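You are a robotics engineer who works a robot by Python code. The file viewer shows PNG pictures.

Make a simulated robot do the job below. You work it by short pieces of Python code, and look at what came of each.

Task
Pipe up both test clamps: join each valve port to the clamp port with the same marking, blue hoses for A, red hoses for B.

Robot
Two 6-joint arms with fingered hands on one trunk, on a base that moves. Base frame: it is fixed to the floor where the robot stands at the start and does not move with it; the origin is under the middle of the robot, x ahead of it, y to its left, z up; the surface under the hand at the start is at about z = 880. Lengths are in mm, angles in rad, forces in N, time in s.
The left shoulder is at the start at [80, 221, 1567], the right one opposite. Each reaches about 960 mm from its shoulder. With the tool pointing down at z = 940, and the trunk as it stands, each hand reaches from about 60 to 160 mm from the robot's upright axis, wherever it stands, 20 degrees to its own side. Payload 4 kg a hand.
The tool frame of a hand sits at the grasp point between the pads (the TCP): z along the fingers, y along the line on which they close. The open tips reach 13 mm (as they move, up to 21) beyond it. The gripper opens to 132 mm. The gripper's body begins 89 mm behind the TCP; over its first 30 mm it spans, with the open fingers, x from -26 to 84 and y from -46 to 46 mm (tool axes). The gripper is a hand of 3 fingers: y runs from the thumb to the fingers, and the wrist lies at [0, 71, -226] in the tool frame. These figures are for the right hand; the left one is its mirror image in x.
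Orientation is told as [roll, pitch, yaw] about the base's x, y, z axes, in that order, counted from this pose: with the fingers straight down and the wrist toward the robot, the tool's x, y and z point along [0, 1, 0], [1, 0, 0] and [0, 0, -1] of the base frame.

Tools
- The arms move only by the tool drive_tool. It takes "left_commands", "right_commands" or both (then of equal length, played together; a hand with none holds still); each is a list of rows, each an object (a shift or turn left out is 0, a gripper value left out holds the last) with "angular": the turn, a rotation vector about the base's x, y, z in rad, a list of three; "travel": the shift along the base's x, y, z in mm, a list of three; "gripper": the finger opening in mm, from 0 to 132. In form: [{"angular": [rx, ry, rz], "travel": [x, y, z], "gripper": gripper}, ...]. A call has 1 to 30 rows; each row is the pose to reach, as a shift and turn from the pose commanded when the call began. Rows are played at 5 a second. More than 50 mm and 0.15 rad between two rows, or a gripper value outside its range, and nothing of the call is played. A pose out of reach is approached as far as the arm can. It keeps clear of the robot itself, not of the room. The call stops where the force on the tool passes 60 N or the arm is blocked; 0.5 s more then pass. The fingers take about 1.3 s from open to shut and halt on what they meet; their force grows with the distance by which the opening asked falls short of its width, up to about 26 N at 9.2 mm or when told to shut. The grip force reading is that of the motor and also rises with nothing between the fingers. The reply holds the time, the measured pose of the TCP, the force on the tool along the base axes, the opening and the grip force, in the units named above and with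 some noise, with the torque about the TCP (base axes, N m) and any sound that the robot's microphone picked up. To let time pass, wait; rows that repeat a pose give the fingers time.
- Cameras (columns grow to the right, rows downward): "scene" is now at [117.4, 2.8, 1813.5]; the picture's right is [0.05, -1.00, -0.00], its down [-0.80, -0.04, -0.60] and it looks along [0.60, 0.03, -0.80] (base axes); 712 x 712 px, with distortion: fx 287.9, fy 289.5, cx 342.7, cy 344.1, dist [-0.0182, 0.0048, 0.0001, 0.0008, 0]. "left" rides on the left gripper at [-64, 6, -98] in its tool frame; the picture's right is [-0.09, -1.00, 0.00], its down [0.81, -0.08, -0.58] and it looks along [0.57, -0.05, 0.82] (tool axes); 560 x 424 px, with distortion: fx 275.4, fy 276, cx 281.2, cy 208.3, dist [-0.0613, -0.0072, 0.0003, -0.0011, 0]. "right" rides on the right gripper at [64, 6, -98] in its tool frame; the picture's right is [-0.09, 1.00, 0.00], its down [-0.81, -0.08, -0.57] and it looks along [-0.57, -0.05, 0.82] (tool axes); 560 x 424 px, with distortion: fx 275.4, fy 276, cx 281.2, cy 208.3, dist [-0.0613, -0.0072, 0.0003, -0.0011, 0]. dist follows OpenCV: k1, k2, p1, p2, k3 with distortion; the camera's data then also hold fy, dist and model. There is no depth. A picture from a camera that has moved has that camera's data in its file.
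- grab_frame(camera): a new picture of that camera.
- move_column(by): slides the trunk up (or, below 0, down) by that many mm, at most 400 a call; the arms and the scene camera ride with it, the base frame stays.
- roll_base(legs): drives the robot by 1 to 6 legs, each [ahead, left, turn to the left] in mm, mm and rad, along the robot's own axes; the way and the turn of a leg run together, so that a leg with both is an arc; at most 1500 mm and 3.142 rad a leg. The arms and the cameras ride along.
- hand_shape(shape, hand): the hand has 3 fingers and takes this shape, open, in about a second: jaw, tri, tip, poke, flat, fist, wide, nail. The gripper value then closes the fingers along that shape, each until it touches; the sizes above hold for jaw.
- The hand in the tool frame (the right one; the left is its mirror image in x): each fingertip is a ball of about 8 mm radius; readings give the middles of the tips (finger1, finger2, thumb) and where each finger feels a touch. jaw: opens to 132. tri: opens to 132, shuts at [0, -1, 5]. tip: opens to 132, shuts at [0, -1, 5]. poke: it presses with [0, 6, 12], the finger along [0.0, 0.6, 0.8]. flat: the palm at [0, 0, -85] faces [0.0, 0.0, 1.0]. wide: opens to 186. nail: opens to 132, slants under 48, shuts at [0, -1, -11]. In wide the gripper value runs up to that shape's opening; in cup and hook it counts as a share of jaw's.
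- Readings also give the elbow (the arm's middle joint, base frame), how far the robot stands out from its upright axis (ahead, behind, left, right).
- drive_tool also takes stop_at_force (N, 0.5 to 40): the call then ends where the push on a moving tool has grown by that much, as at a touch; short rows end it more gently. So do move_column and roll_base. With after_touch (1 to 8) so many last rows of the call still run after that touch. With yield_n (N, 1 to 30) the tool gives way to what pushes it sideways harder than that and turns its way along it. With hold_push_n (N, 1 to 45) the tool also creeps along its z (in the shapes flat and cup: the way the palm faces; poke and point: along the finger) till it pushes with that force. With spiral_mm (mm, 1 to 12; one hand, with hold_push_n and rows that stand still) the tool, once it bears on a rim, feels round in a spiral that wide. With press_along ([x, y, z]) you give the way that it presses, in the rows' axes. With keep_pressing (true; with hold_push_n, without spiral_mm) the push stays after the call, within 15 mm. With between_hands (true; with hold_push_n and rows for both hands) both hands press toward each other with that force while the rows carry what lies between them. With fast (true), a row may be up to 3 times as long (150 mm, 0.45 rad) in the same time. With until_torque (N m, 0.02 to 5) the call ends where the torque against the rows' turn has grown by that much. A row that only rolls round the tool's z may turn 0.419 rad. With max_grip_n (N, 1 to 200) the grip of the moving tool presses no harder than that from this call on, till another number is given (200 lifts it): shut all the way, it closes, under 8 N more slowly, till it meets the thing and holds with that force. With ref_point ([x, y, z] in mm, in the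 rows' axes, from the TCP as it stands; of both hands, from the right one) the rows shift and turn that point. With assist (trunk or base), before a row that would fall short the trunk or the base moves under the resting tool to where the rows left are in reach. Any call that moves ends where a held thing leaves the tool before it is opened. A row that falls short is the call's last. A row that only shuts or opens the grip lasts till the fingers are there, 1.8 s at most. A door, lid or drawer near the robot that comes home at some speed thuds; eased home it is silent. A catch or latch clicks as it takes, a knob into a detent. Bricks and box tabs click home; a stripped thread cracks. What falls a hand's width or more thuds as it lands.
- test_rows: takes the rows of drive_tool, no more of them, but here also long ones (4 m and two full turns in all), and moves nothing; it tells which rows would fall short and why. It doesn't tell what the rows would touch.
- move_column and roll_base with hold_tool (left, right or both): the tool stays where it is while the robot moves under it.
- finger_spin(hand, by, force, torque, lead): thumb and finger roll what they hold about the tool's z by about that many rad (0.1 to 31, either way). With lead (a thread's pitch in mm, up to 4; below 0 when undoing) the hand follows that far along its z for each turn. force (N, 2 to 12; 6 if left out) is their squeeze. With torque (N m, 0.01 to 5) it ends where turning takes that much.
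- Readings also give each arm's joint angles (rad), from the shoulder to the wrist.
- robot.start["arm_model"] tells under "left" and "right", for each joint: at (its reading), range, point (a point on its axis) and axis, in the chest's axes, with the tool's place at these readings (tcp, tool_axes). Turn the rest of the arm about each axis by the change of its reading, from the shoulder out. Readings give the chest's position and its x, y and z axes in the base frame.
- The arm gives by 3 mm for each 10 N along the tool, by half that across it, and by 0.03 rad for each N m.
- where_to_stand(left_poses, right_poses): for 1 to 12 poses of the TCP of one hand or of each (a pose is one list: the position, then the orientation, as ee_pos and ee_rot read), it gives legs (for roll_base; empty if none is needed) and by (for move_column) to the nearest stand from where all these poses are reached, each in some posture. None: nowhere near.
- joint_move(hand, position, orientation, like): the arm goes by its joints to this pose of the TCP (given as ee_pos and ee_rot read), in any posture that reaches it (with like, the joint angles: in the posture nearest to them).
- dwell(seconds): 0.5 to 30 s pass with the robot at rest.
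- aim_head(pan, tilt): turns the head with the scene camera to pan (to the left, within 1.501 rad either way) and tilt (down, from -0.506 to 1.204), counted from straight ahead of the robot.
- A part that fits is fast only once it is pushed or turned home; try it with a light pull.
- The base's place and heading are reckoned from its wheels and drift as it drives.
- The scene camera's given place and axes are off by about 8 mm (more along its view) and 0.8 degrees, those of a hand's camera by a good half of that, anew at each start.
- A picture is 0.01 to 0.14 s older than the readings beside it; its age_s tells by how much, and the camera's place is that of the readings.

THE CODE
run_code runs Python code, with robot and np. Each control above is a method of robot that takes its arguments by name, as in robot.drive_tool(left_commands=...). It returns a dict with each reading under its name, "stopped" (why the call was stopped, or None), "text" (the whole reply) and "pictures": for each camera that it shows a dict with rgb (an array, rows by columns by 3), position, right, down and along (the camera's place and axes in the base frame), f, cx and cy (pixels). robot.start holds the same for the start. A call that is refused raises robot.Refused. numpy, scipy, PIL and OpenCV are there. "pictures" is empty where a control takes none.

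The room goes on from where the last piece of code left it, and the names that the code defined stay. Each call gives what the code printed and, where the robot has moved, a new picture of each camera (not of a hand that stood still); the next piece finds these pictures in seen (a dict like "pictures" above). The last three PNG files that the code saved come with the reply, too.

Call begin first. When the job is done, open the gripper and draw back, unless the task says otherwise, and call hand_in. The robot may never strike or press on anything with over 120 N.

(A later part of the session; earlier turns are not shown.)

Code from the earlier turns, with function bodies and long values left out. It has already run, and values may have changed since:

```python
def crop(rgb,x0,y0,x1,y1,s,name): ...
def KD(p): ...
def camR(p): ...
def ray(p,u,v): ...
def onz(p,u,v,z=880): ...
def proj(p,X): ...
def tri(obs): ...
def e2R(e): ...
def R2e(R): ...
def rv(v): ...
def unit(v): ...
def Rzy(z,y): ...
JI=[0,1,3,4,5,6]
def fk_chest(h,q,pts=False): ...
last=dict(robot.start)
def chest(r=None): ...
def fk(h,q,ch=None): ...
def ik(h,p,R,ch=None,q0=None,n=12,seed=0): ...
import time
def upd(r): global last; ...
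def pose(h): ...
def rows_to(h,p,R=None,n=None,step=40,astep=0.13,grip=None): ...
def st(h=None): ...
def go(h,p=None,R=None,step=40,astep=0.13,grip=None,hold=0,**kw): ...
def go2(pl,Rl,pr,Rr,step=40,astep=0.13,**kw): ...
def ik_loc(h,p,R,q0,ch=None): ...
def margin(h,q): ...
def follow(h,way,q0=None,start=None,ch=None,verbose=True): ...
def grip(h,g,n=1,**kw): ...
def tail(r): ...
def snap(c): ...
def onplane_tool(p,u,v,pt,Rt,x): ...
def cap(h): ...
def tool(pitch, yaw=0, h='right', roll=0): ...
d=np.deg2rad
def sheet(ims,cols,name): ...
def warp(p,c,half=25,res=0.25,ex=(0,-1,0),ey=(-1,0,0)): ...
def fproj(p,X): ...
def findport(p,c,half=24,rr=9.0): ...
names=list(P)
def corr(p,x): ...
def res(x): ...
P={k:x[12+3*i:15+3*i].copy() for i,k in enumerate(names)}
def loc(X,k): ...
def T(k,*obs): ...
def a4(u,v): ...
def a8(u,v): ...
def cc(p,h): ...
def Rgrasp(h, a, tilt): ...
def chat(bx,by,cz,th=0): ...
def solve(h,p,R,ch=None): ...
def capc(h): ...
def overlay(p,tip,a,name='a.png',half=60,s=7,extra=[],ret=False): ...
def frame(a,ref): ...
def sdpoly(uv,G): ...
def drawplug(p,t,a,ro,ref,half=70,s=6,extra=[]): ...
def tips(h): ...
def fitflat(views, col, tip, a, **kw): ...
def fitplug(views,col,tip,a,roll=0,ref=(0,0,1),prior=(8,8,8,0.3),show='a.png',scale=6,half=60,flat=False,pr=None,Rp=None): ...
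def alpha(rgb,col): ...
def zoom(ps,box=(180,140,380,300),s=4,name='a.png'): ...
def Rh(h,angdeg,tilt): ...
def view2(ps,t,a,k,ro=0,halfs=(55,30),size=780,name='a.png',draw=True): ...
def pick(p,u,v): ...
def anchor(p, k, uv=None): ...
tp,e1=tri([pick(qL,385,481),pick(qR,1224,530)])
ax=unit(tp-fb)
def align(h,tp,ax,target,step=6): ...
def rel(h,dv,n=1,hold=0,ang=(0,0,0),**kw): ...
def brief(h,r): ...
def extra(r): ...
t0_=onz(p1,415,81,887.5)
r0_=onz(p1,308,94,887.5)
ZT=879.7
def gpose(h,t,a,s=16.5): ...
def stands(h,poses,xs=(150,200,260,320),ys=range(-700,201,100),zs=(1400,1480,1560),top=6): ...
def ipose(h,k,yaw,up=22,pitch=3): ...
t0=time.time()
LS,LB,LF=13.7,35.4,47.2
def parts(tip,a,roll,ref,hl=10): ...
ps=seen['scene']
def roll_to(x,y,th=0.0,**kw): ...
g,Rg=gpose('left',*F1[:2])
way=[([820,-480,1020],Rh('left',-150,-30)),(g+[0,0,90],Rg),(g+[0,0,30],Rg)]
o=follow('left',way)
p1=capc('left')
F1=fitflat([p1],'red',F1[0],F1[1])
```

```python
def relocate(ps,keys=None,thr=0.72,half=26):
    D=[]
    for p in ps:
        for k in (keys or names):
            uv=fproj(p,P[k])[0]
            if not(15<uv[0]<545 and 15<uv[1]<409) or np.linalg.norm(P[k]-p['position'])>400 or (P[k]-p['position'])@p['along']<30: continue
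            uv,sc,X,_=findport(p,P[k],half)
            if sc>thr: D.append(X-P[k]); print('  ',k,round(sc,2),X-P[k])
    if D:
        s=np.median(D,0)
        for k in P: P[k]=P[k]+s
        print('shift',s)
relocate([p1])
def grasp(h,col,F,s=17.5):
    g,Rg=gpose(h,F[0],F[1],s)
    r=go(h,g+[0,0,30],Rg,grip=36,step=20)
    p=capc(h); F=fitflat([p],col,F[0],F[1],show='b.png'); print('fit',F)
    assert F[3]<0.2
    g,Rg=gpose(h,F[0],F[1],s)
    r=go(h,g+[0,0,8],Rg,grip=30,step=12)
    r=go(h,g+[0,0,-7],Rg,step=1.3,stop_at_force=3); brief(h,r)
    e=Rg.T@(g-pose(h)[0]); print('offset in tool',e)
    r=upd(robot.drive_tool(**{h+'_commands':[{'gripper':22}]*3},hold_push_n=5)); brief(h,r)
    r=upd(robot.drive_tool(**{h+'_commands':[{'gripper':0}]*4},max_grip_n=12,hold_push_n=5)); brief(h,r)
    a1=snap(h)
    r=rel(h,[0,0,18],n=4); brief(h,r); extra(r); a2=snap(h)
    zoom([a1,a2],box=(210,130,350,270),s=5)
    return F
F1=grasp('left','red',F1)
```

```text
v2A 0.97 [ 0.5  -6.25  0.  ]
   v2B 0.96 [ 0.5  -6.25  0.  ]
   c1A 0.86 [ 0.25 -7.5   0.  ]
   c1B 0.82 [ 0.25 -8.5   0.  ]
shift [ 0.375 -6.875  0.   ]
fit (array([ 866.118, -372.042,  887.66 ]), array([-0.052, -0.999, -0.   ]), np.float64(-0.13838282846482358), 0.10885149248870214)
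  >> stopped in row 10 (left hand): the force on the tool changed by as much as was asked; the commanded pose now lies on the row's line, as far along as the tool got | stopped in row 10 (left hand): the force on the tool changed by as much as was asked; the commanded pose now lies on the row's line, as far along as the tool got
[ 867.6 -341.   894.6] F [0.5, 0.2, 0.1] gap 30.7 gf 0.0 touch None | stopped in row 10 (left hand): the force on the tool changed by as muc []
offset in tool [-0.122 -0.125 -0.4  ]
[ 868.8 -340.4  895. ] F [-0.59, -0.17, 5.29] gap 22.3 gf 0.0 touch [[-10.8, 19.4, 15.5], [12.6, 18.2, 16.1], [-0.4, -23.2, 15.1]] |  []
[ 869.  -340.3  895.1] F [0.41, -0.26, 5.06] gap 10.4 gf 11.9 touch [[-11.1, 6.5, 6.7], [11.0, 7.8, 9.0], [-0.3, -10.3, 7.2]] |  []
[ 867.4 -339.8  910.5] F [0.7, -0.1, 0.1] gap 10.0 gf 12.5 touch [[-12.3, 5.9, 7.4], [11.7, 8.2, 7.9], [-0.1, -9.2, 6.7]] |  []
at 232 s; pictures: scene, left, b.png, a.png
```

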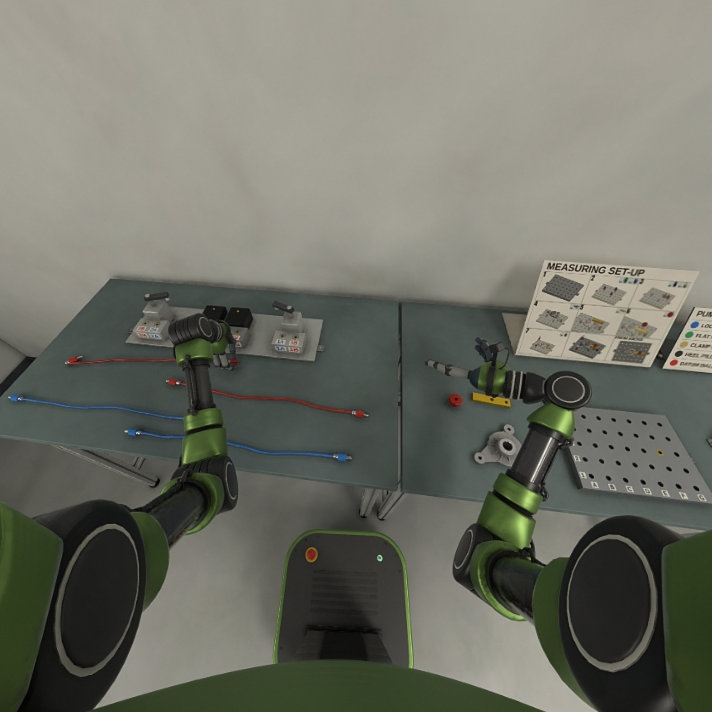

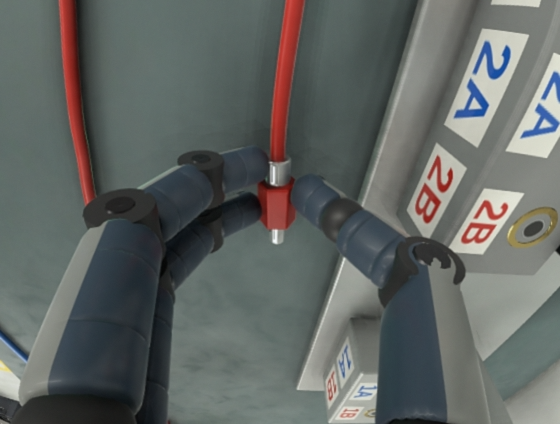

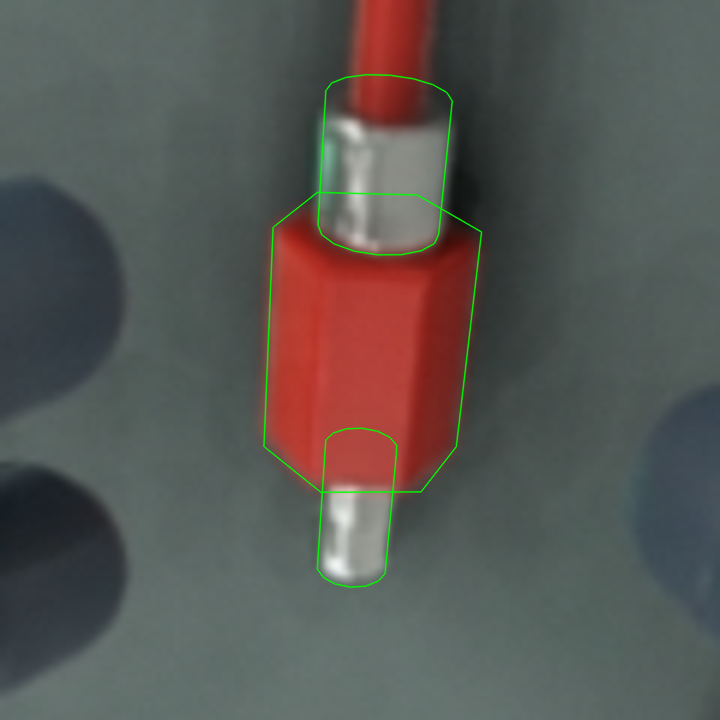

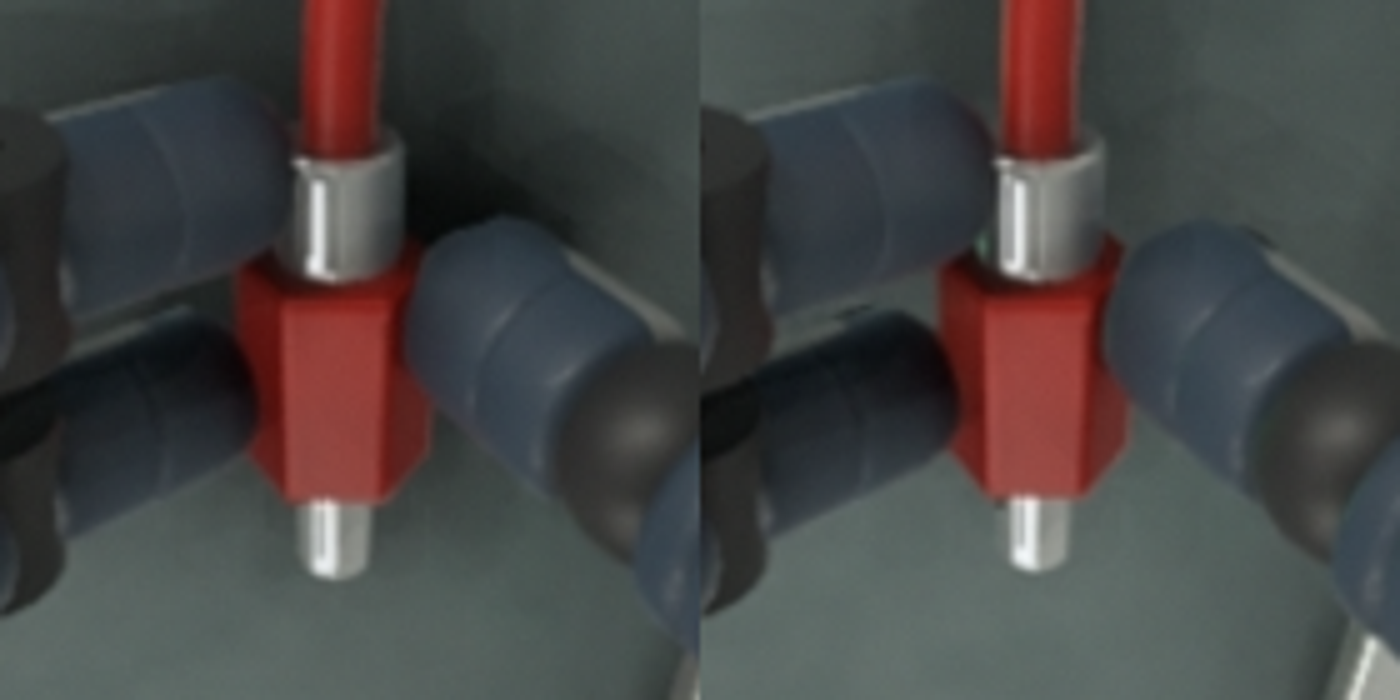

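```python
def path(h,way,step=25,astep=0.1,chk=0.04):
    o=follow(h,way); assert min(x[1] for x in o)>chk and max(x[2] for x in o)<1,'path'
    for w in way:
        rows=rows_to(h,w[0],w[1],step=step,astep=astep)
        assert len(rows)<=30
        r=upd(robot.drive_tool(**{h+'_commands':rows})); extra(r)
        if r['stopped']: print('STOP',r['stopped']); break
    brief(h,r); return r
ph,Ri=ipose('left','v2B',-18,22,3)
r=path('left',[([850,-345,965],Rh('left',-105,-20)),([840,-345,1005],Rh('left',-150,-58)),([880,-335,1005],Ri)])
```

```text
left [ 850. -345.  965.] q [ 0.216  0.237  0.     1.835  0.071 -1.309  2.535] margin 0.31 err 0.0 maxstep 0.09
left [ 840. -345. 1005.] q [ 0.363 -0.094  0.     2.071  0.679 -1.026  1.269] margin 0.49 err 0.0 maxstep 0.23
left [ 880. -335. 1005.] q [ 0.693  0.238  0.     1.359  1.533 -1.716  0.055] margin 0.29 err 0.0 maxstep 0.23
[ 880.6 -333.7 1004.7] F [-0.9, 0.5, 0.0] gap 11.5 gf 12.1 touch [[-12.3, 4.7, 5.3], [10.6, 6.4, 8.1], [-0.3, -8.7, 6.7]] |  []
at 239 s; pictures: scene, left
```

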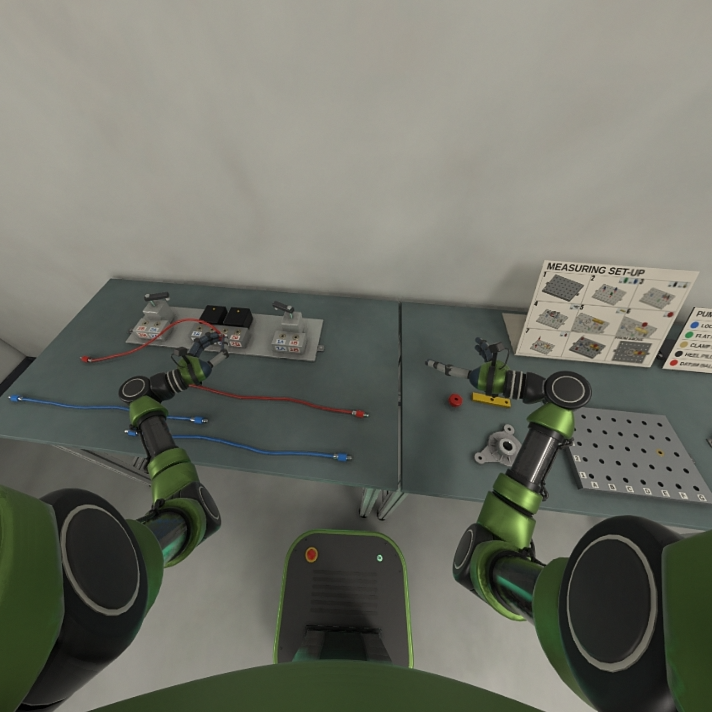

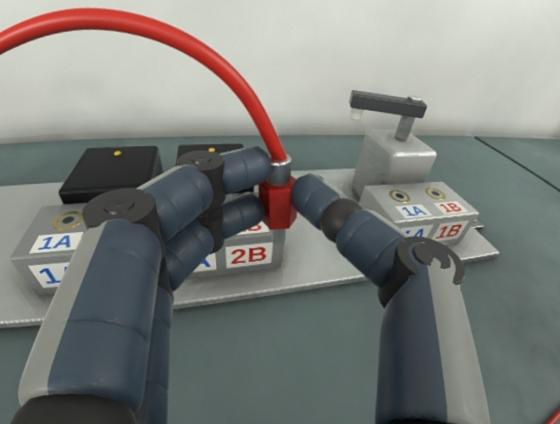

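```python
r=path('right',[([840,-700,1030],tool(d(12),d(45))),([880,-500,985],tool(d(2),d(55)))],step=40,astep=0.13)
ph,Ri=ipose('left','v2B',-18,20,3)
r=path('left',[(ph,Ri)],step=20)
def other(h): return 'right' if h=='left' else 'left'
def look(h,k,tipT=None,halfs=(78,39),anch=True):
    global qO,qS,pO,pS
    pO=capc(h); pS=cc(snap(other(h)),other(h)); pO['h']=pS['h']=h
    qs=[]
    for p in (pO,pS):
        uv,sc,X,_=findport(p,P[k],22); print('port',round(sc,2),X-P[k])
        qs.append(anchor(p,k,uv) if sc>0.55 and anch else dict(p))
    qO,qS=qs; pt,Rt=pose(h); sx=1 if h=='left' else -1
    tipT=np.array([32*sx,0,11.]) if tipT is None else tipT
    view2([qO,qS],pt+Rt@tipT,np.array([0,0,-1.]),k,halfs=halfs,draw=False,name='b.png')
    view2([qO,qS],pt+Rt@tipT,np.array([0,0,-1.]),k,halfs=halfs)
look('left','v2B')
```

```text
right [ 840. -700. 1030.] q [-0.08   0.061  0.     1.758  1.375 -1.453  0.411] margin 0.23 err 0.0 maxstep 0.11
right [ 880. -500.  985.] q [-0.419  0.419  0.     1.023  1.589 -1.23  -0.104] margin 0.62 err 0.0 maxstep 0.21
[ 879.7 -498.1  986.9] F [0.0, 0.4, 0.5] gap 132.4 gf 0.1 touch None |  []
left [ 960.82  -337.367  980.253] q [ 0.59   0.447  0.     0.976  1.523 -1.605 -0.116] margin 0.35 err 0.0 maxstep 0.21
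[ 959.9 -336.9  982.4] F [0.6, 0.1, -0.1] gap 9.7 gf 12.0 touch [[-11.8, 5.0, 7.2], [11.3, 5.5, 8.2], [0.9, -8.1, 7.4]] |  []
port 0.95 [2.25 2.25 0.  ]
port 0.71 [-0.25  2.5   0.  ]
at 247 s; pictures: scene, right, left, b.png, a.png
```

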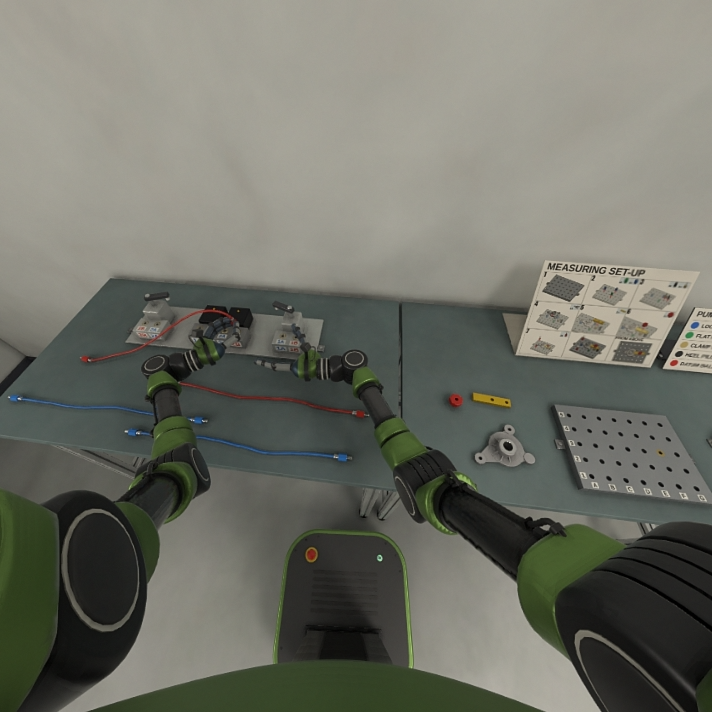

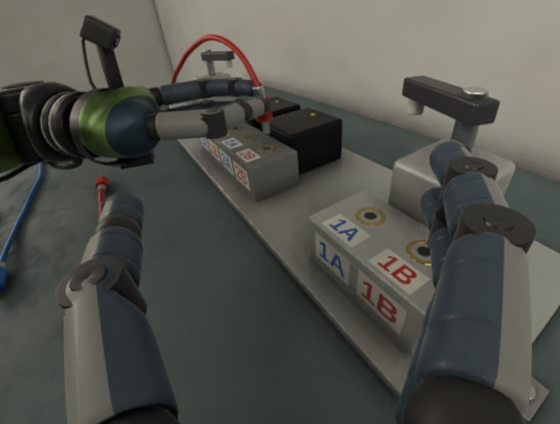

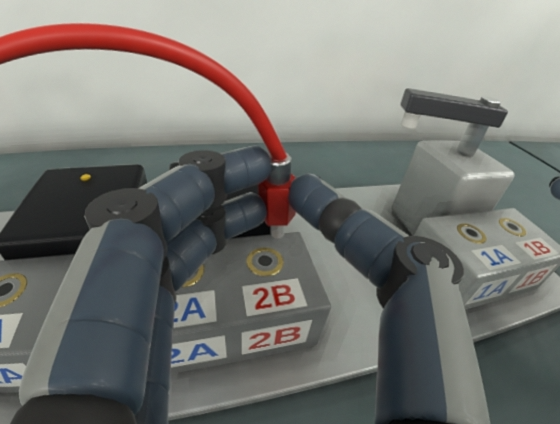

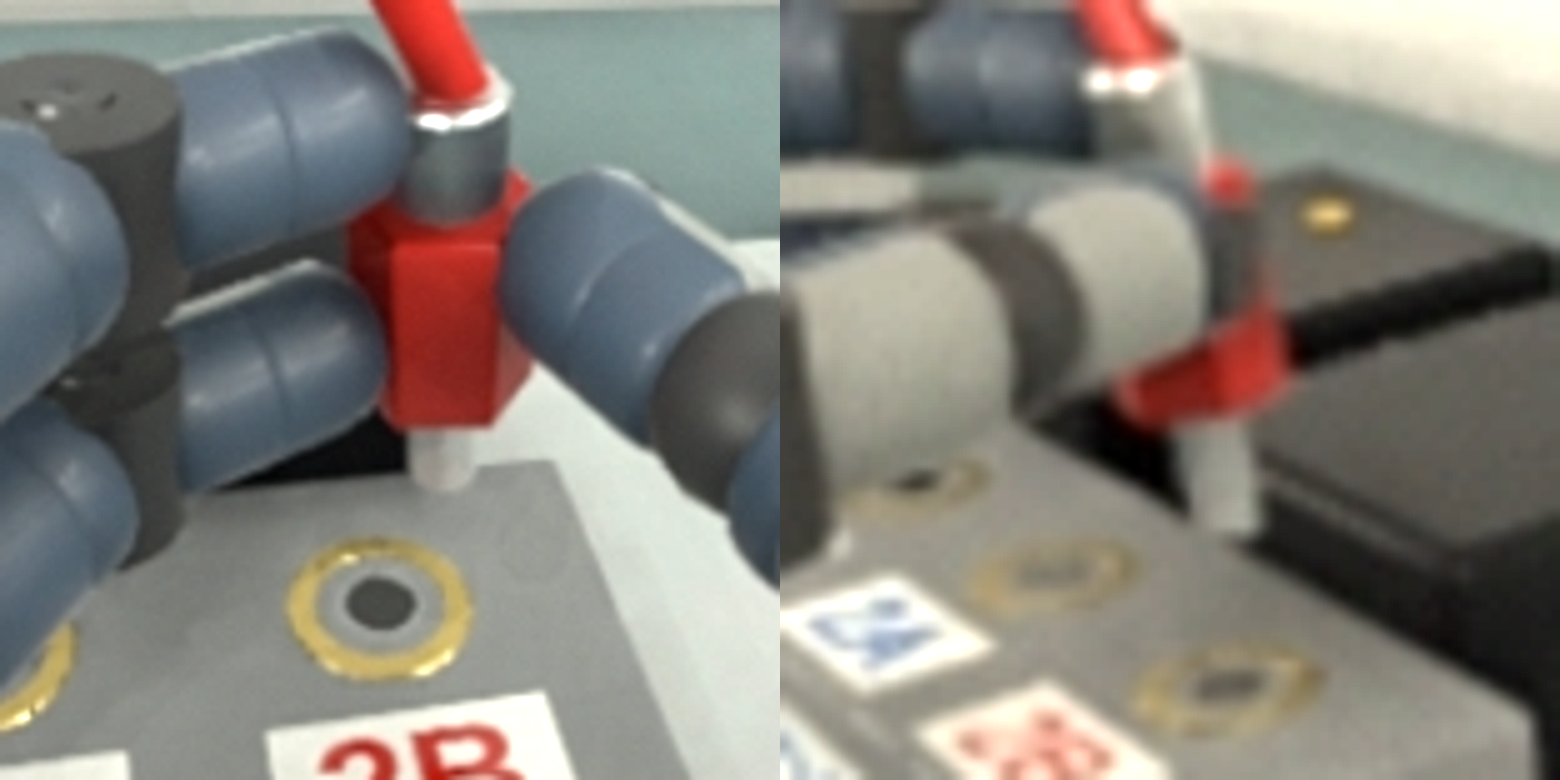

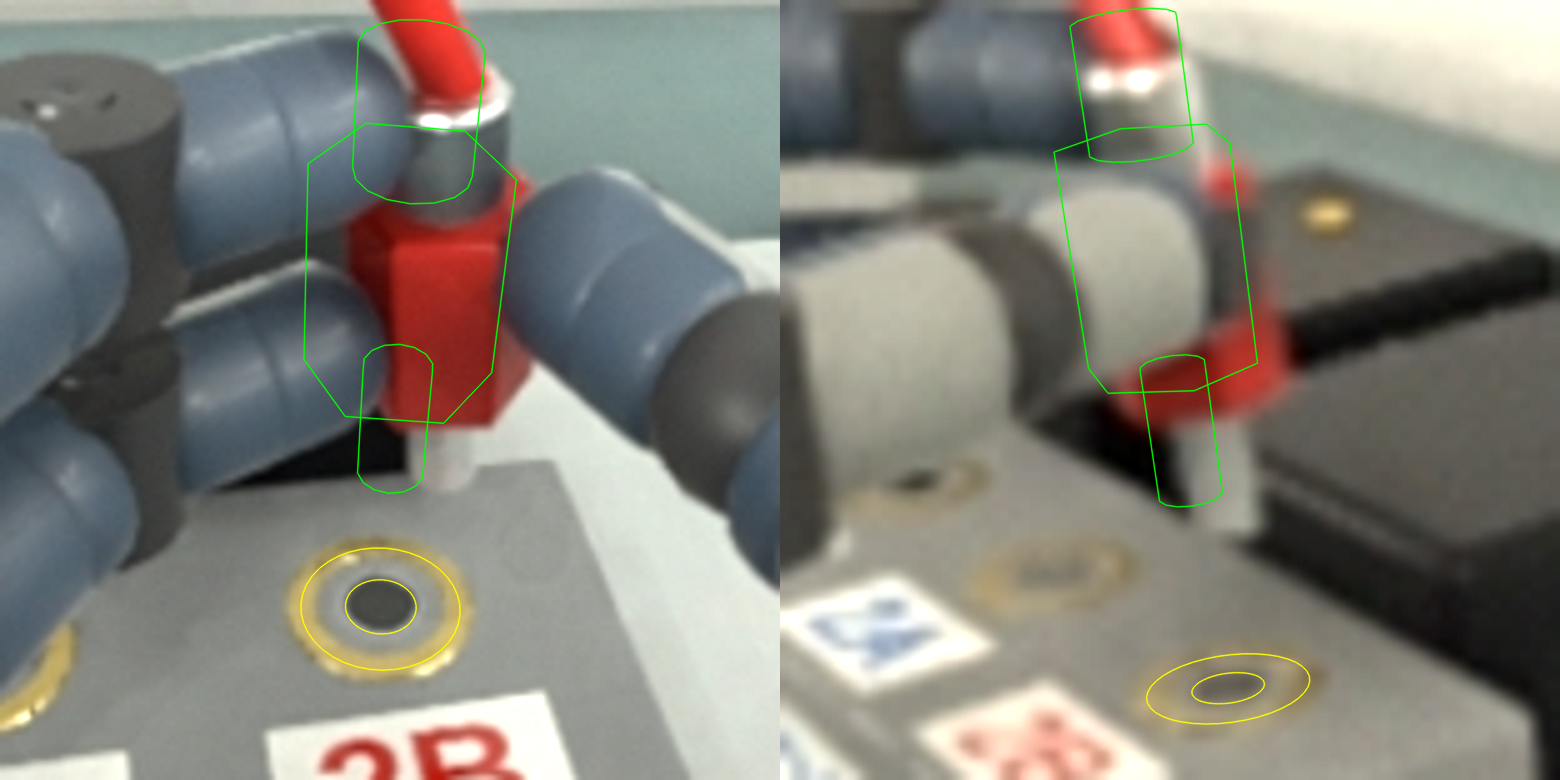

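```python
def measure(h,k,tipuv,topuv):
    global tp,ax
    tp,e1=tri([pick(qO,*tipuv[0]),pick(qS,*tipuv[1])]); fb,e2=tri([pick(qO,*topuv[0]),pick(qS,*topuv[1])])
    pt,Rt=pose(h); ax=unit(tp-fb); print('tip-port',tp-P[k],e1,'len',round(np.linalg.norm(tp-fb),1),e2,'axis',ax,'tool',Rt.T@(tp-pt),Rt.T@ax)
    return Rt.T@(tp-pt)
def hover(h,k,up=4):
    tT=pose(h)[1].T@(tp-pose(h)[0])
    r=align(h,tp,ax,P[k]+[0,0,up]); brief(h,r)
    global pO,pS,qO,qS
    pO=capc(h); pS=cc(snap(other(h)),other(h)); pO['h']=pS['h']=h; qs=[]
    for p in (pO,pS):
        uv,sc,X,_=findport(p,P[k],20); print('port',round(sc,2),X-P[k]); qs.append(anchor(p,k,uv) if sc>0.5 else dict(p))
    qO,qS=qs
    view2([qO,qS],P[k]+[0,0,up],np.array([0,0,-1.]),k,halfs=(78,39),draw=False,name='b.png')
    view2([qO,qS],P[k]+[0,0,up],np.array([0,0,-1.]),k,halfs=(78,39))
measure('left','v2B',[(441,472),(1228,528)],[(457,92),(1135,65)])
hover('left','v2B')
```

```text
tip-port [-0.331 -5.485 19.842] [0.1, 0.1] len 46.0 [0.1, 0.1] axis [ 0.038 -0.062 -0.997] tool [34.175 -5.392 13.56 ] [ 0.993 -0.048  0.107]
  >> None | left_touch: [[-12.4, 5.1, 6.6], [11.1, 6.0, 7.9], [0.4, -9.3, 6.9]]
[ 960.6 -334.2  966.5] F [-0.2, 0.3, 0.0] gap 9.5 gf 11.9 touch [[-12.4, 5.1, 6.6], [11.1, 6.0, 7.9], [0.4, -9.3, 6.9]] |  []
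port 0.81 [3.5  1.75 0.  ]
port 0.65 [-0.25  2.25  0.  ]
at 248 s; pictures: scene, left, b.png, a.png
```

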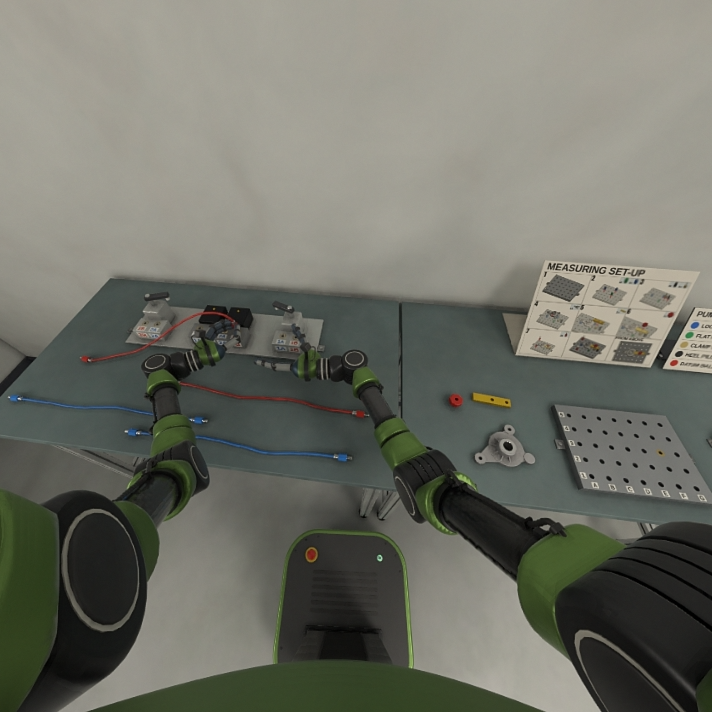

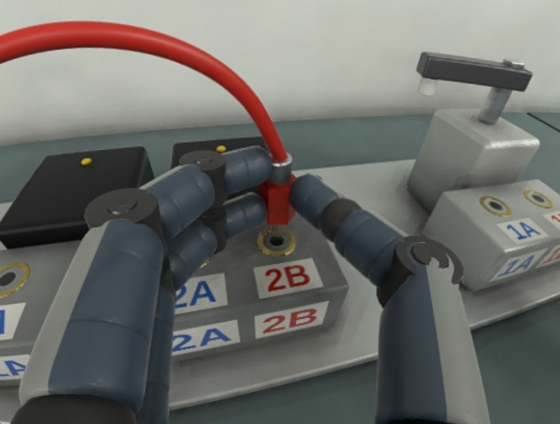

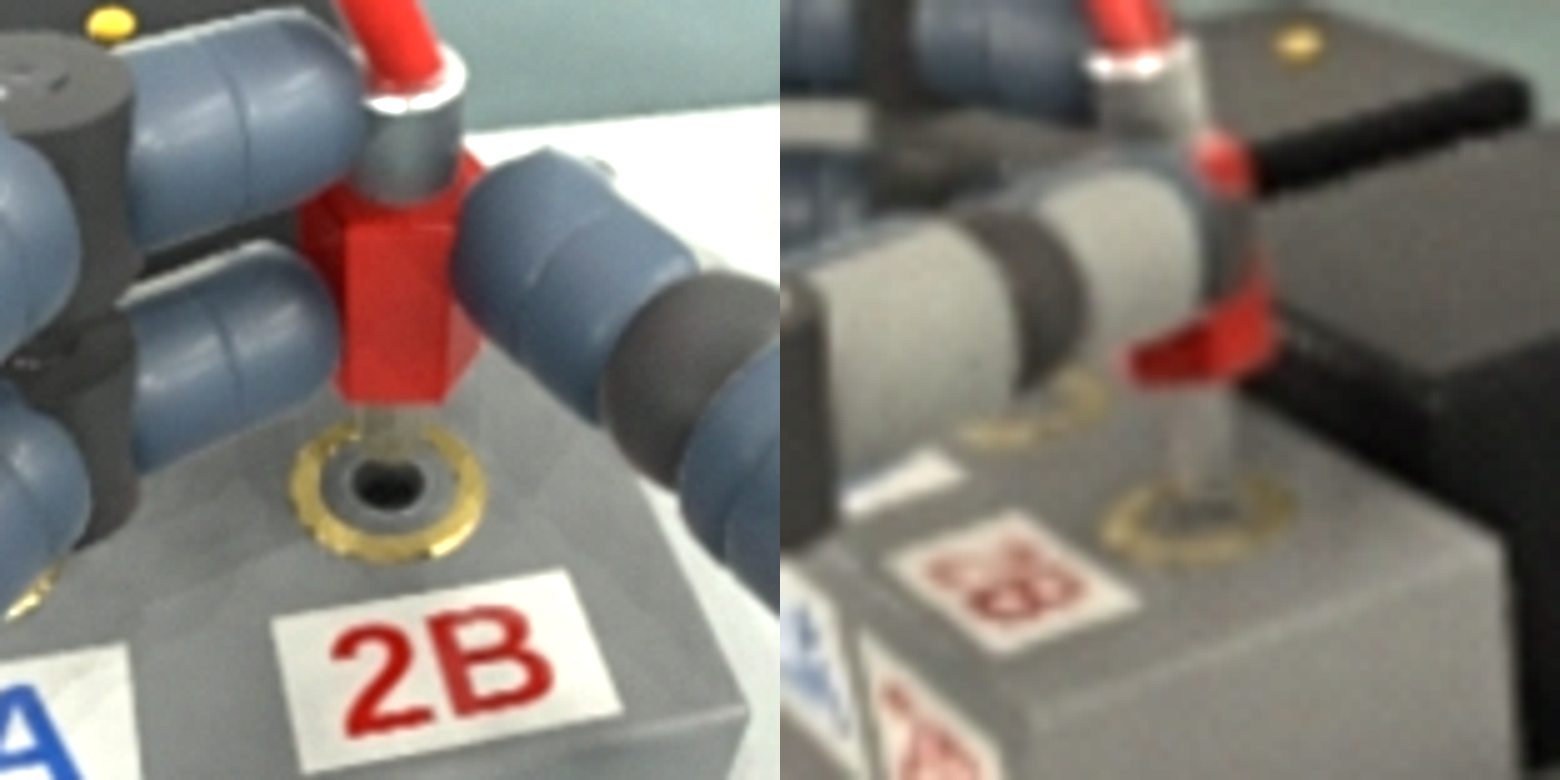

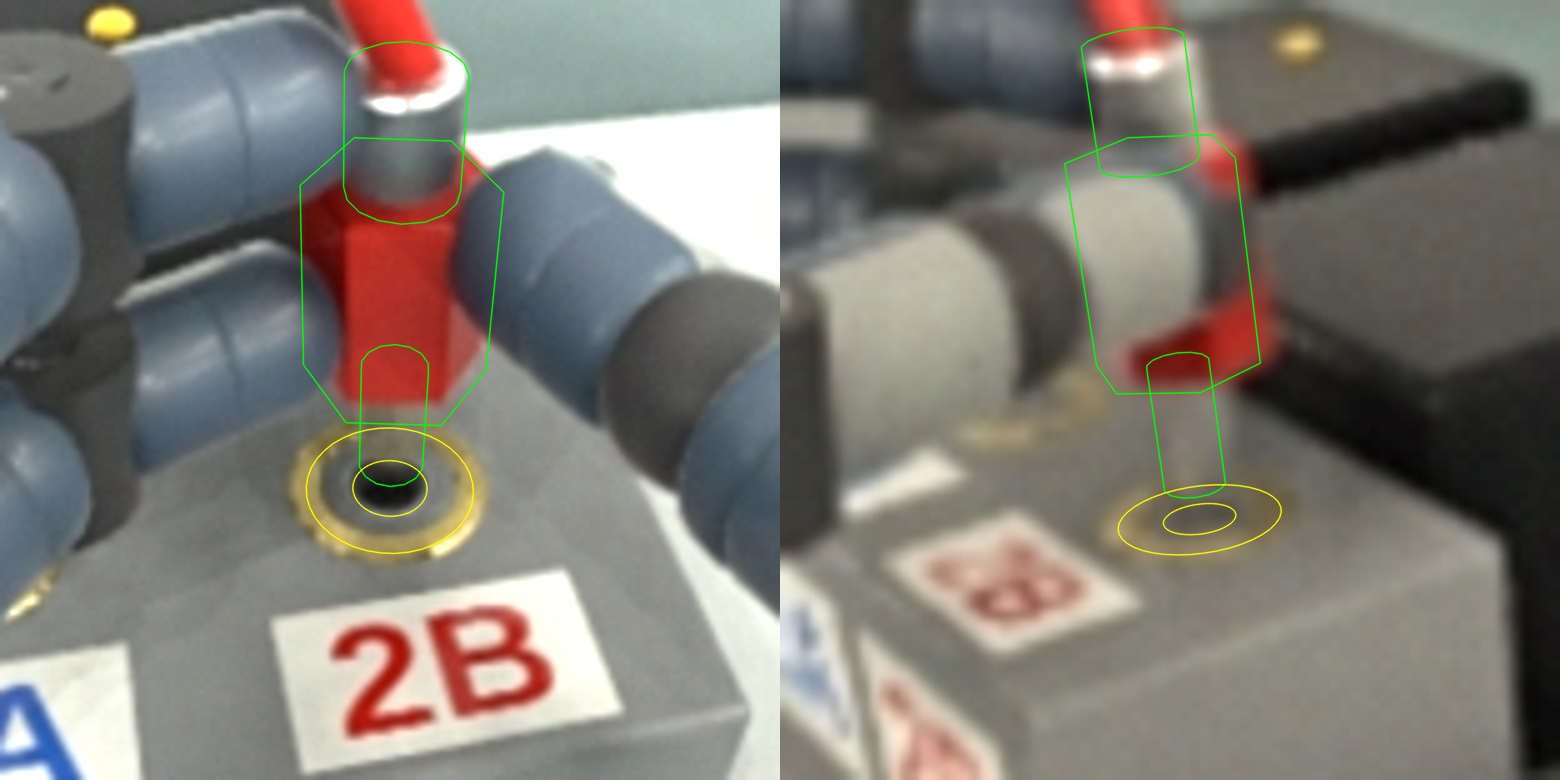

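```python
def enter(h,corr_tool=(0,0),down=14):
    pt,Rt=pose(h); v=Rt@[0,corr_tool[0],corr_tool[1]]; v[2]=0
    if np.linalg.norm(v)>0.2: r=rel(h,v); brief(h,r)
    z0=pose(h)[0][2]
    r=rel(h,[0,0,-down],n=int(down),stop_at_force=3); brief(h,r); extra(r); print('went down',z0-pose(h)[0][2]); return r
def push(h,fmax,zmin=-1e9,n=16,dz=1.8):
    F=np.zeros(3); heard=False
    for i in range(n):
        v=np.clip(0.22*F,-0.7,0.7); v[2]=-dz
        r=rel(h,v,hold=2); brief(h,r); F=np.array(r.get(h+'_mean force',last[h+'_contact_force']))
        if r.get('heard'): heard=r['heard']; break
        if F[2]>fmax or r['stopped'] or pose(h)[0][2]<zmin: break
    return heard,F
def unload(h,F,fend=1.5):
    for i in range(12):
        if F[2]<fend: break
        v=np.clip(0.25*F,-0.8,0.8); v[2]=min(3.0,max(0.6,0.42*(F[2]-0.5)))
        r=rel(h,v,hold=2); brief(h,r); F=np.array(r[h+'_mean force'])
    return F
r=enter('left',(0,-1.4))
pO=snap('left'); pS=cc(snap('right'),'right'); pO=cc(pO,'left')
view2([pO,pS],P['v2B'],np.array([0,0,-1.]),'v2B',draw=False,halfs=(78,39))
```

```text
[ 959.6 -333.3  966.6] F [0.4, 0.9, -0.3] gap 9.5 gf 11.9 touch [[-12.5, 4.7, 5.6], [11.5, 6.5, 8.1], [0.0, -8.3, 7.5]] |  []
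[ 960.7 -333.3  958.8] F [-0.7, 0.1, 1.1] gap 9.5 gf 11.5 touch [[-12.3, 4.7, 5.6], [11.3, 6.0, 8.6], [-0.6, -8.2, 6.5]] | stopped in row 10 (left hand): the force on the tool changed by as muc []
went down 7.800000000000068
at 251 s; pictures: scene, left, a.png
```

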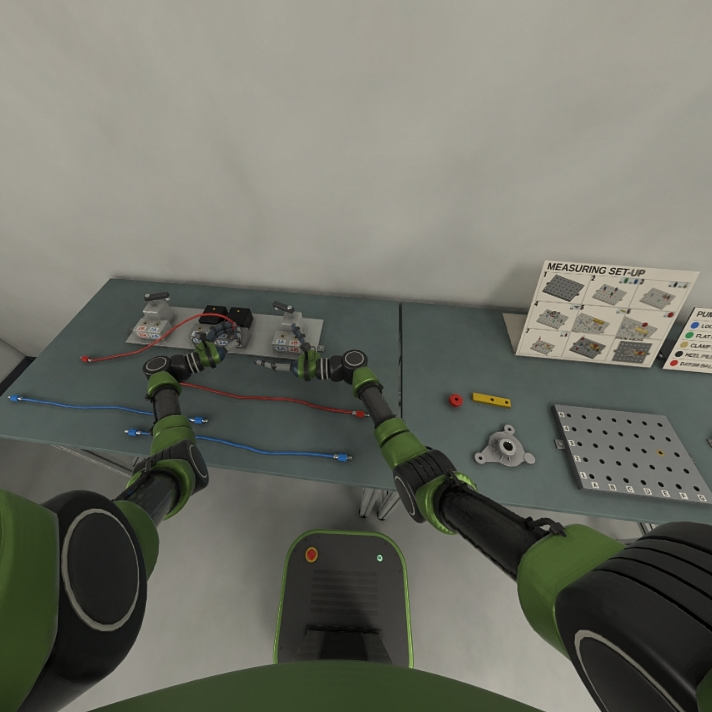

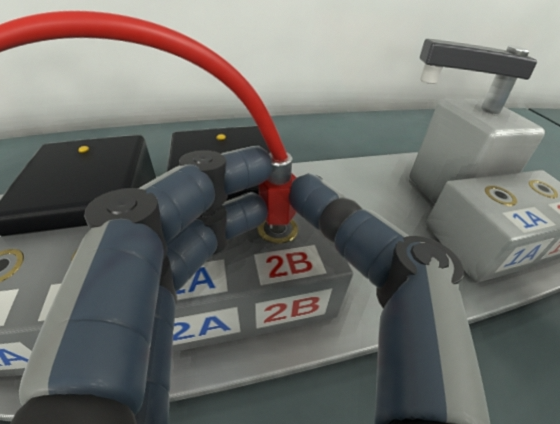

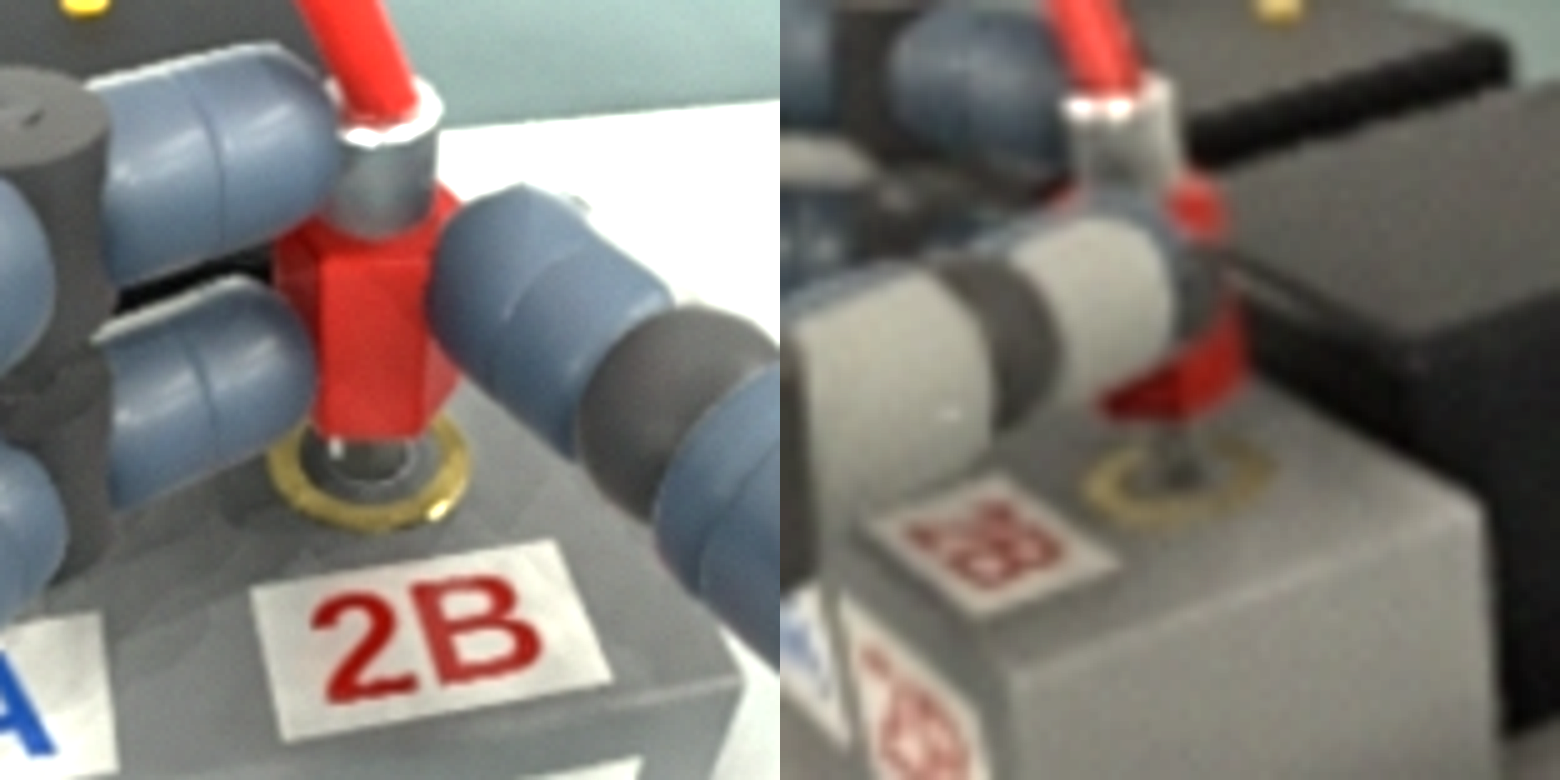

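```python
def shot(h,k,halfs=(78,39),name='a.png'):
    pO=cc(snap(h),h); pS=cc(snap(other(h)),other(h))
    view2([pO,pS],P[k],np.array([0,0,-1.]),k,draw=False,halfs=halfs,name=name)
heard,F=push('left',17,zmin=947.5); print(heard); shot('left','v2B')
```

```text
[ 960.5 -333.4  958.6] F [-0.76, -0.24, 2.55] gap 9.5 gf 12.4 touch [[-11.9, 5.6, 6.3], [10.8, 5.9, 7.9], [0.1, -7.9, 7.1]] |  []
[ 959.2 -334.2  957.7] F [-0.64, 0.1, 4.59] gap 9.5 gf 11.9 touch [[-12.3, 4.8, 6.3], [11.5, 5.8, 8.5], [0.3, -8.4, 6.9]] |  []
[ 959.8 -333.1  954.4] F [-0.46, 0.25, 3.8] gap 9.5 gf 12.3 touch [[-11.6, 5.5, 5.4], [10.6, 5.2, 7.9], [-0.5, -7.9, 7.4]] |  []
[ 959.6 -334.4  954.3] F [-0.59, 1.09, 5.86] gap 9.5 gf 11.5 touch [[-12.3, 4.9, 5.6], [10.0, 5.9, 8.0], [0.1, -8.9, 7.3]] |  []
[ 959.1 -333.6  953.6] F [-1.26, 0.55, 7.54] gap 8.9 gf 12.4 touch [[-12.3, 5.6, 6.2], [10.7, 4.2, 8.7], [-0.2, -7.5, 7.0]] |  []
[ 958.4 -334.   951.3] F [-1.29, -0.18, 8.1] gap 8.8 gf 10.8 touch [[-12.1, 4.3, 5.5], [11.2, 4.6, 8.1], [0.0, -7.5, 7.2]] |  []
[ 957.7 -333.6  948.9] F [-1.87, 0.51, 6.87] gap 8.7 gf 4.9 touch [[-9.2, 6.4, 7.9], [12.2, 5.0, 8.1], [-0.3, -6.6, 7.0]] |  []
[ 957.6 -333.4  948.4] F [-2.02, 0.93, 8.91] gap 8.8 gf 5.0 touch [[-9.2, 6.1, 7.6], [13.5, 7.2, 7.2], [-0.1, -7.1, 7.1]] |  []
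[ 958.4 -332.9  946.7] F [-1.62, 0.62, 10.65] gap 8.9 gf 5.1 touch [[-9.6, 6.0, 6.5], [14.3, 8.1, 6.5], [-0.1, -7.1, 6.8]] |  []
False
at 258 s; pictures: scene, left, a.png
```

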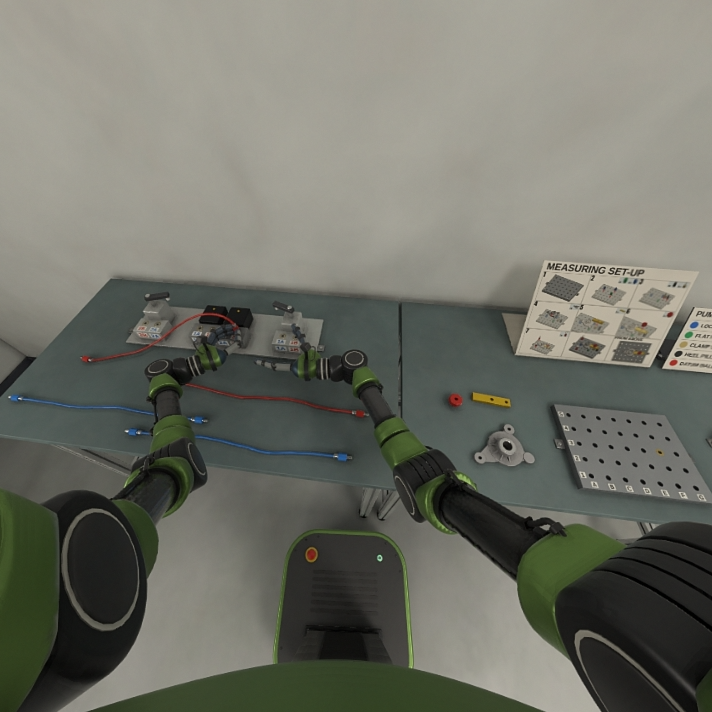

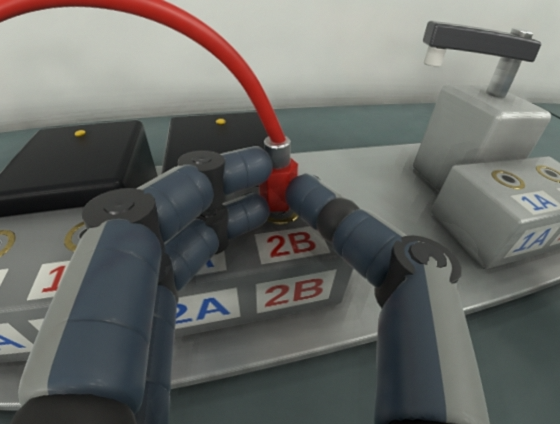

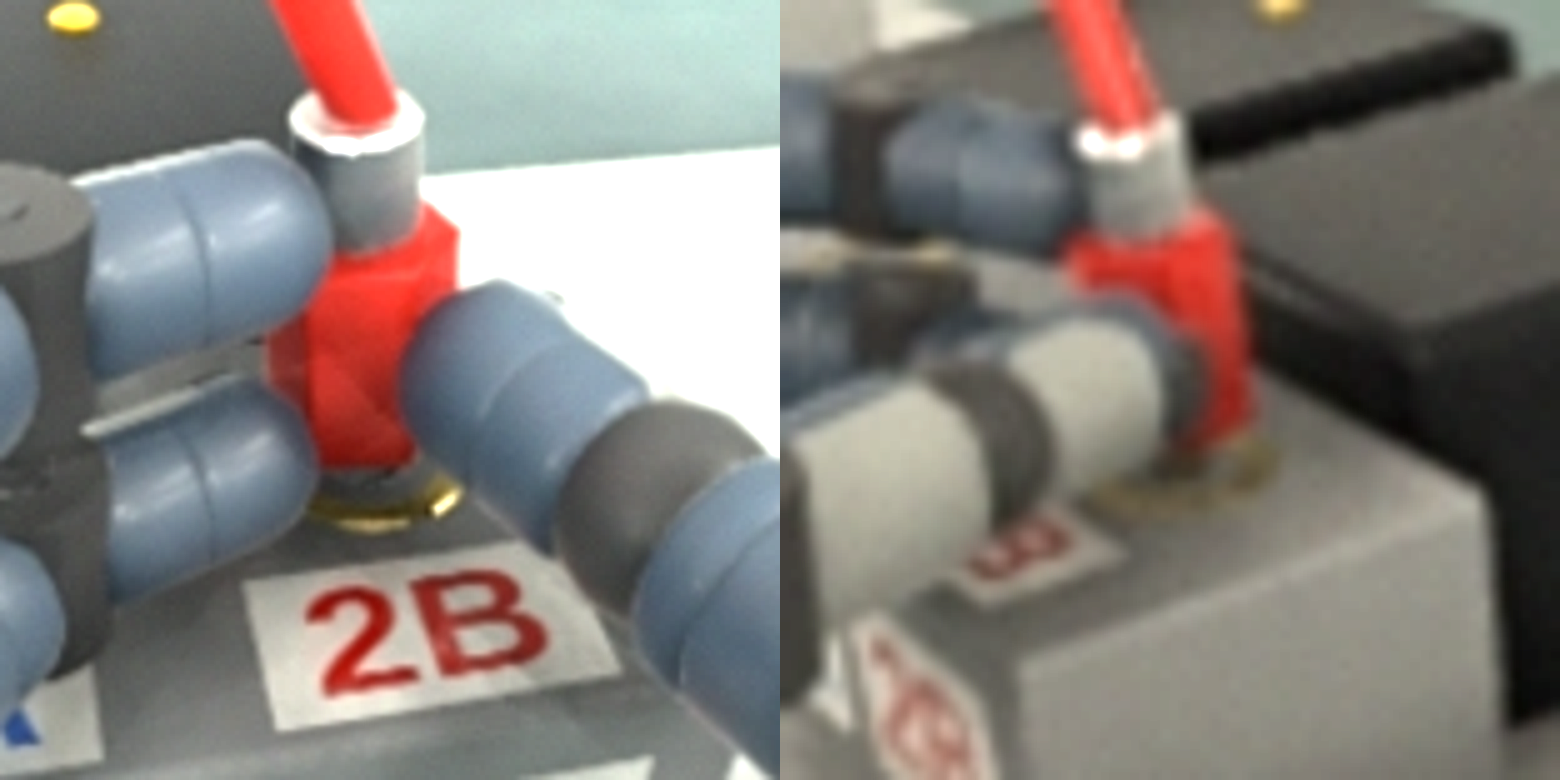

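```python
def unload(h,F,fend=1.5):
    for i in range(12):
        if F[2]<fend: break
        r=rel(h,[0,0,min(3.0,max(0.6,0.42*(F[2]-0.5)))],hold=2); brief(h,r); F=np.array(r[h+'_mean force'])
    return F
def push(h,fmax,zmin=-1e9,n=16,dz=1.8,lat=0.0):
    F=np.zeros(3); heard=False
    for i in range(n):
        v=np.clip(lat*F,-0.5,0.5); v[2]=-dz
        r=rel(h,v,hold=2); brief(h,r); F=np.array(r.get(h+'_mean force',last[h+'_contact_force']))
        if r.get('heard'): heard=r['heard']; break
        if F[2]>fmax or r['stopped'] or pose(h)[0][2]<zmin: break
    return heard,F
F=unload('left',F,2.5)
def regrip(h,Pk,z,open_=23):
    r=upd(robot.drive_tool(**{h+'_commands':[{'gripper':g_} for g_ in (14,19,open_)]})); brief(h,r)
    Rt=pose(h)[1]; zh=unit(Rt[:,2]*[1,1,0]); tgt=Pk-zh*4.3; tgt[2]=z
    r=go(h,tgt,Rt,step=5); brief(h,r)
    e=tgt-pose(h)[0]
    if np.linalg.norm(e)>1.6: r=rel(h,e*0.7); brief(h,r)
    r=upd(robot.drive_tool(**{h+'_commands':[{'gripper':0}]*2},max_grip_n=16)); brief(h,r)
Pk=P['v2B']+[2.7,1.9,0]
regrip('left',Pk,955); shot('left','v2B')
```

```text
[ 958.4 -333.   947. ] F [-1.4, 0.96, 7.56] gap 8.8 gf 5.2 touch [[-8.9, 6.1, 7.0], [14.6, 6.6, 6.5], [-0.2, -7.3, 7.4]] |  []
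[ 958.2 -333.2  949.5] F [-0.68, 1.1, 2.27] gap 8.8 gf 5.0 touch [[-6.9, 7.3, 7.1], [12.4, 6.7, 8.0], [-0.1, -6.1, 6.7]] |  []
[ 958.6 -333.8  949.8] F [-0.29, 0.49, 0.69] gap 24.2 gf 0.0 touch None |  []
[ 968.  -336.1  954.1] F [-1.3, 1.1, -0.3] gap 23.8 gf 0.1 touch None |  []
[ 967.8 -337.6  954.6] F [0.5, -0.27, 0.19] gap 13.1 gf 15.6 touch [[-11.5, 5.9, 1.4], [11.2, 9.1, 2.0], [0.8, -8.3, -0.4]] |  []
at 263 s; pictures: scene, left, a.png
```

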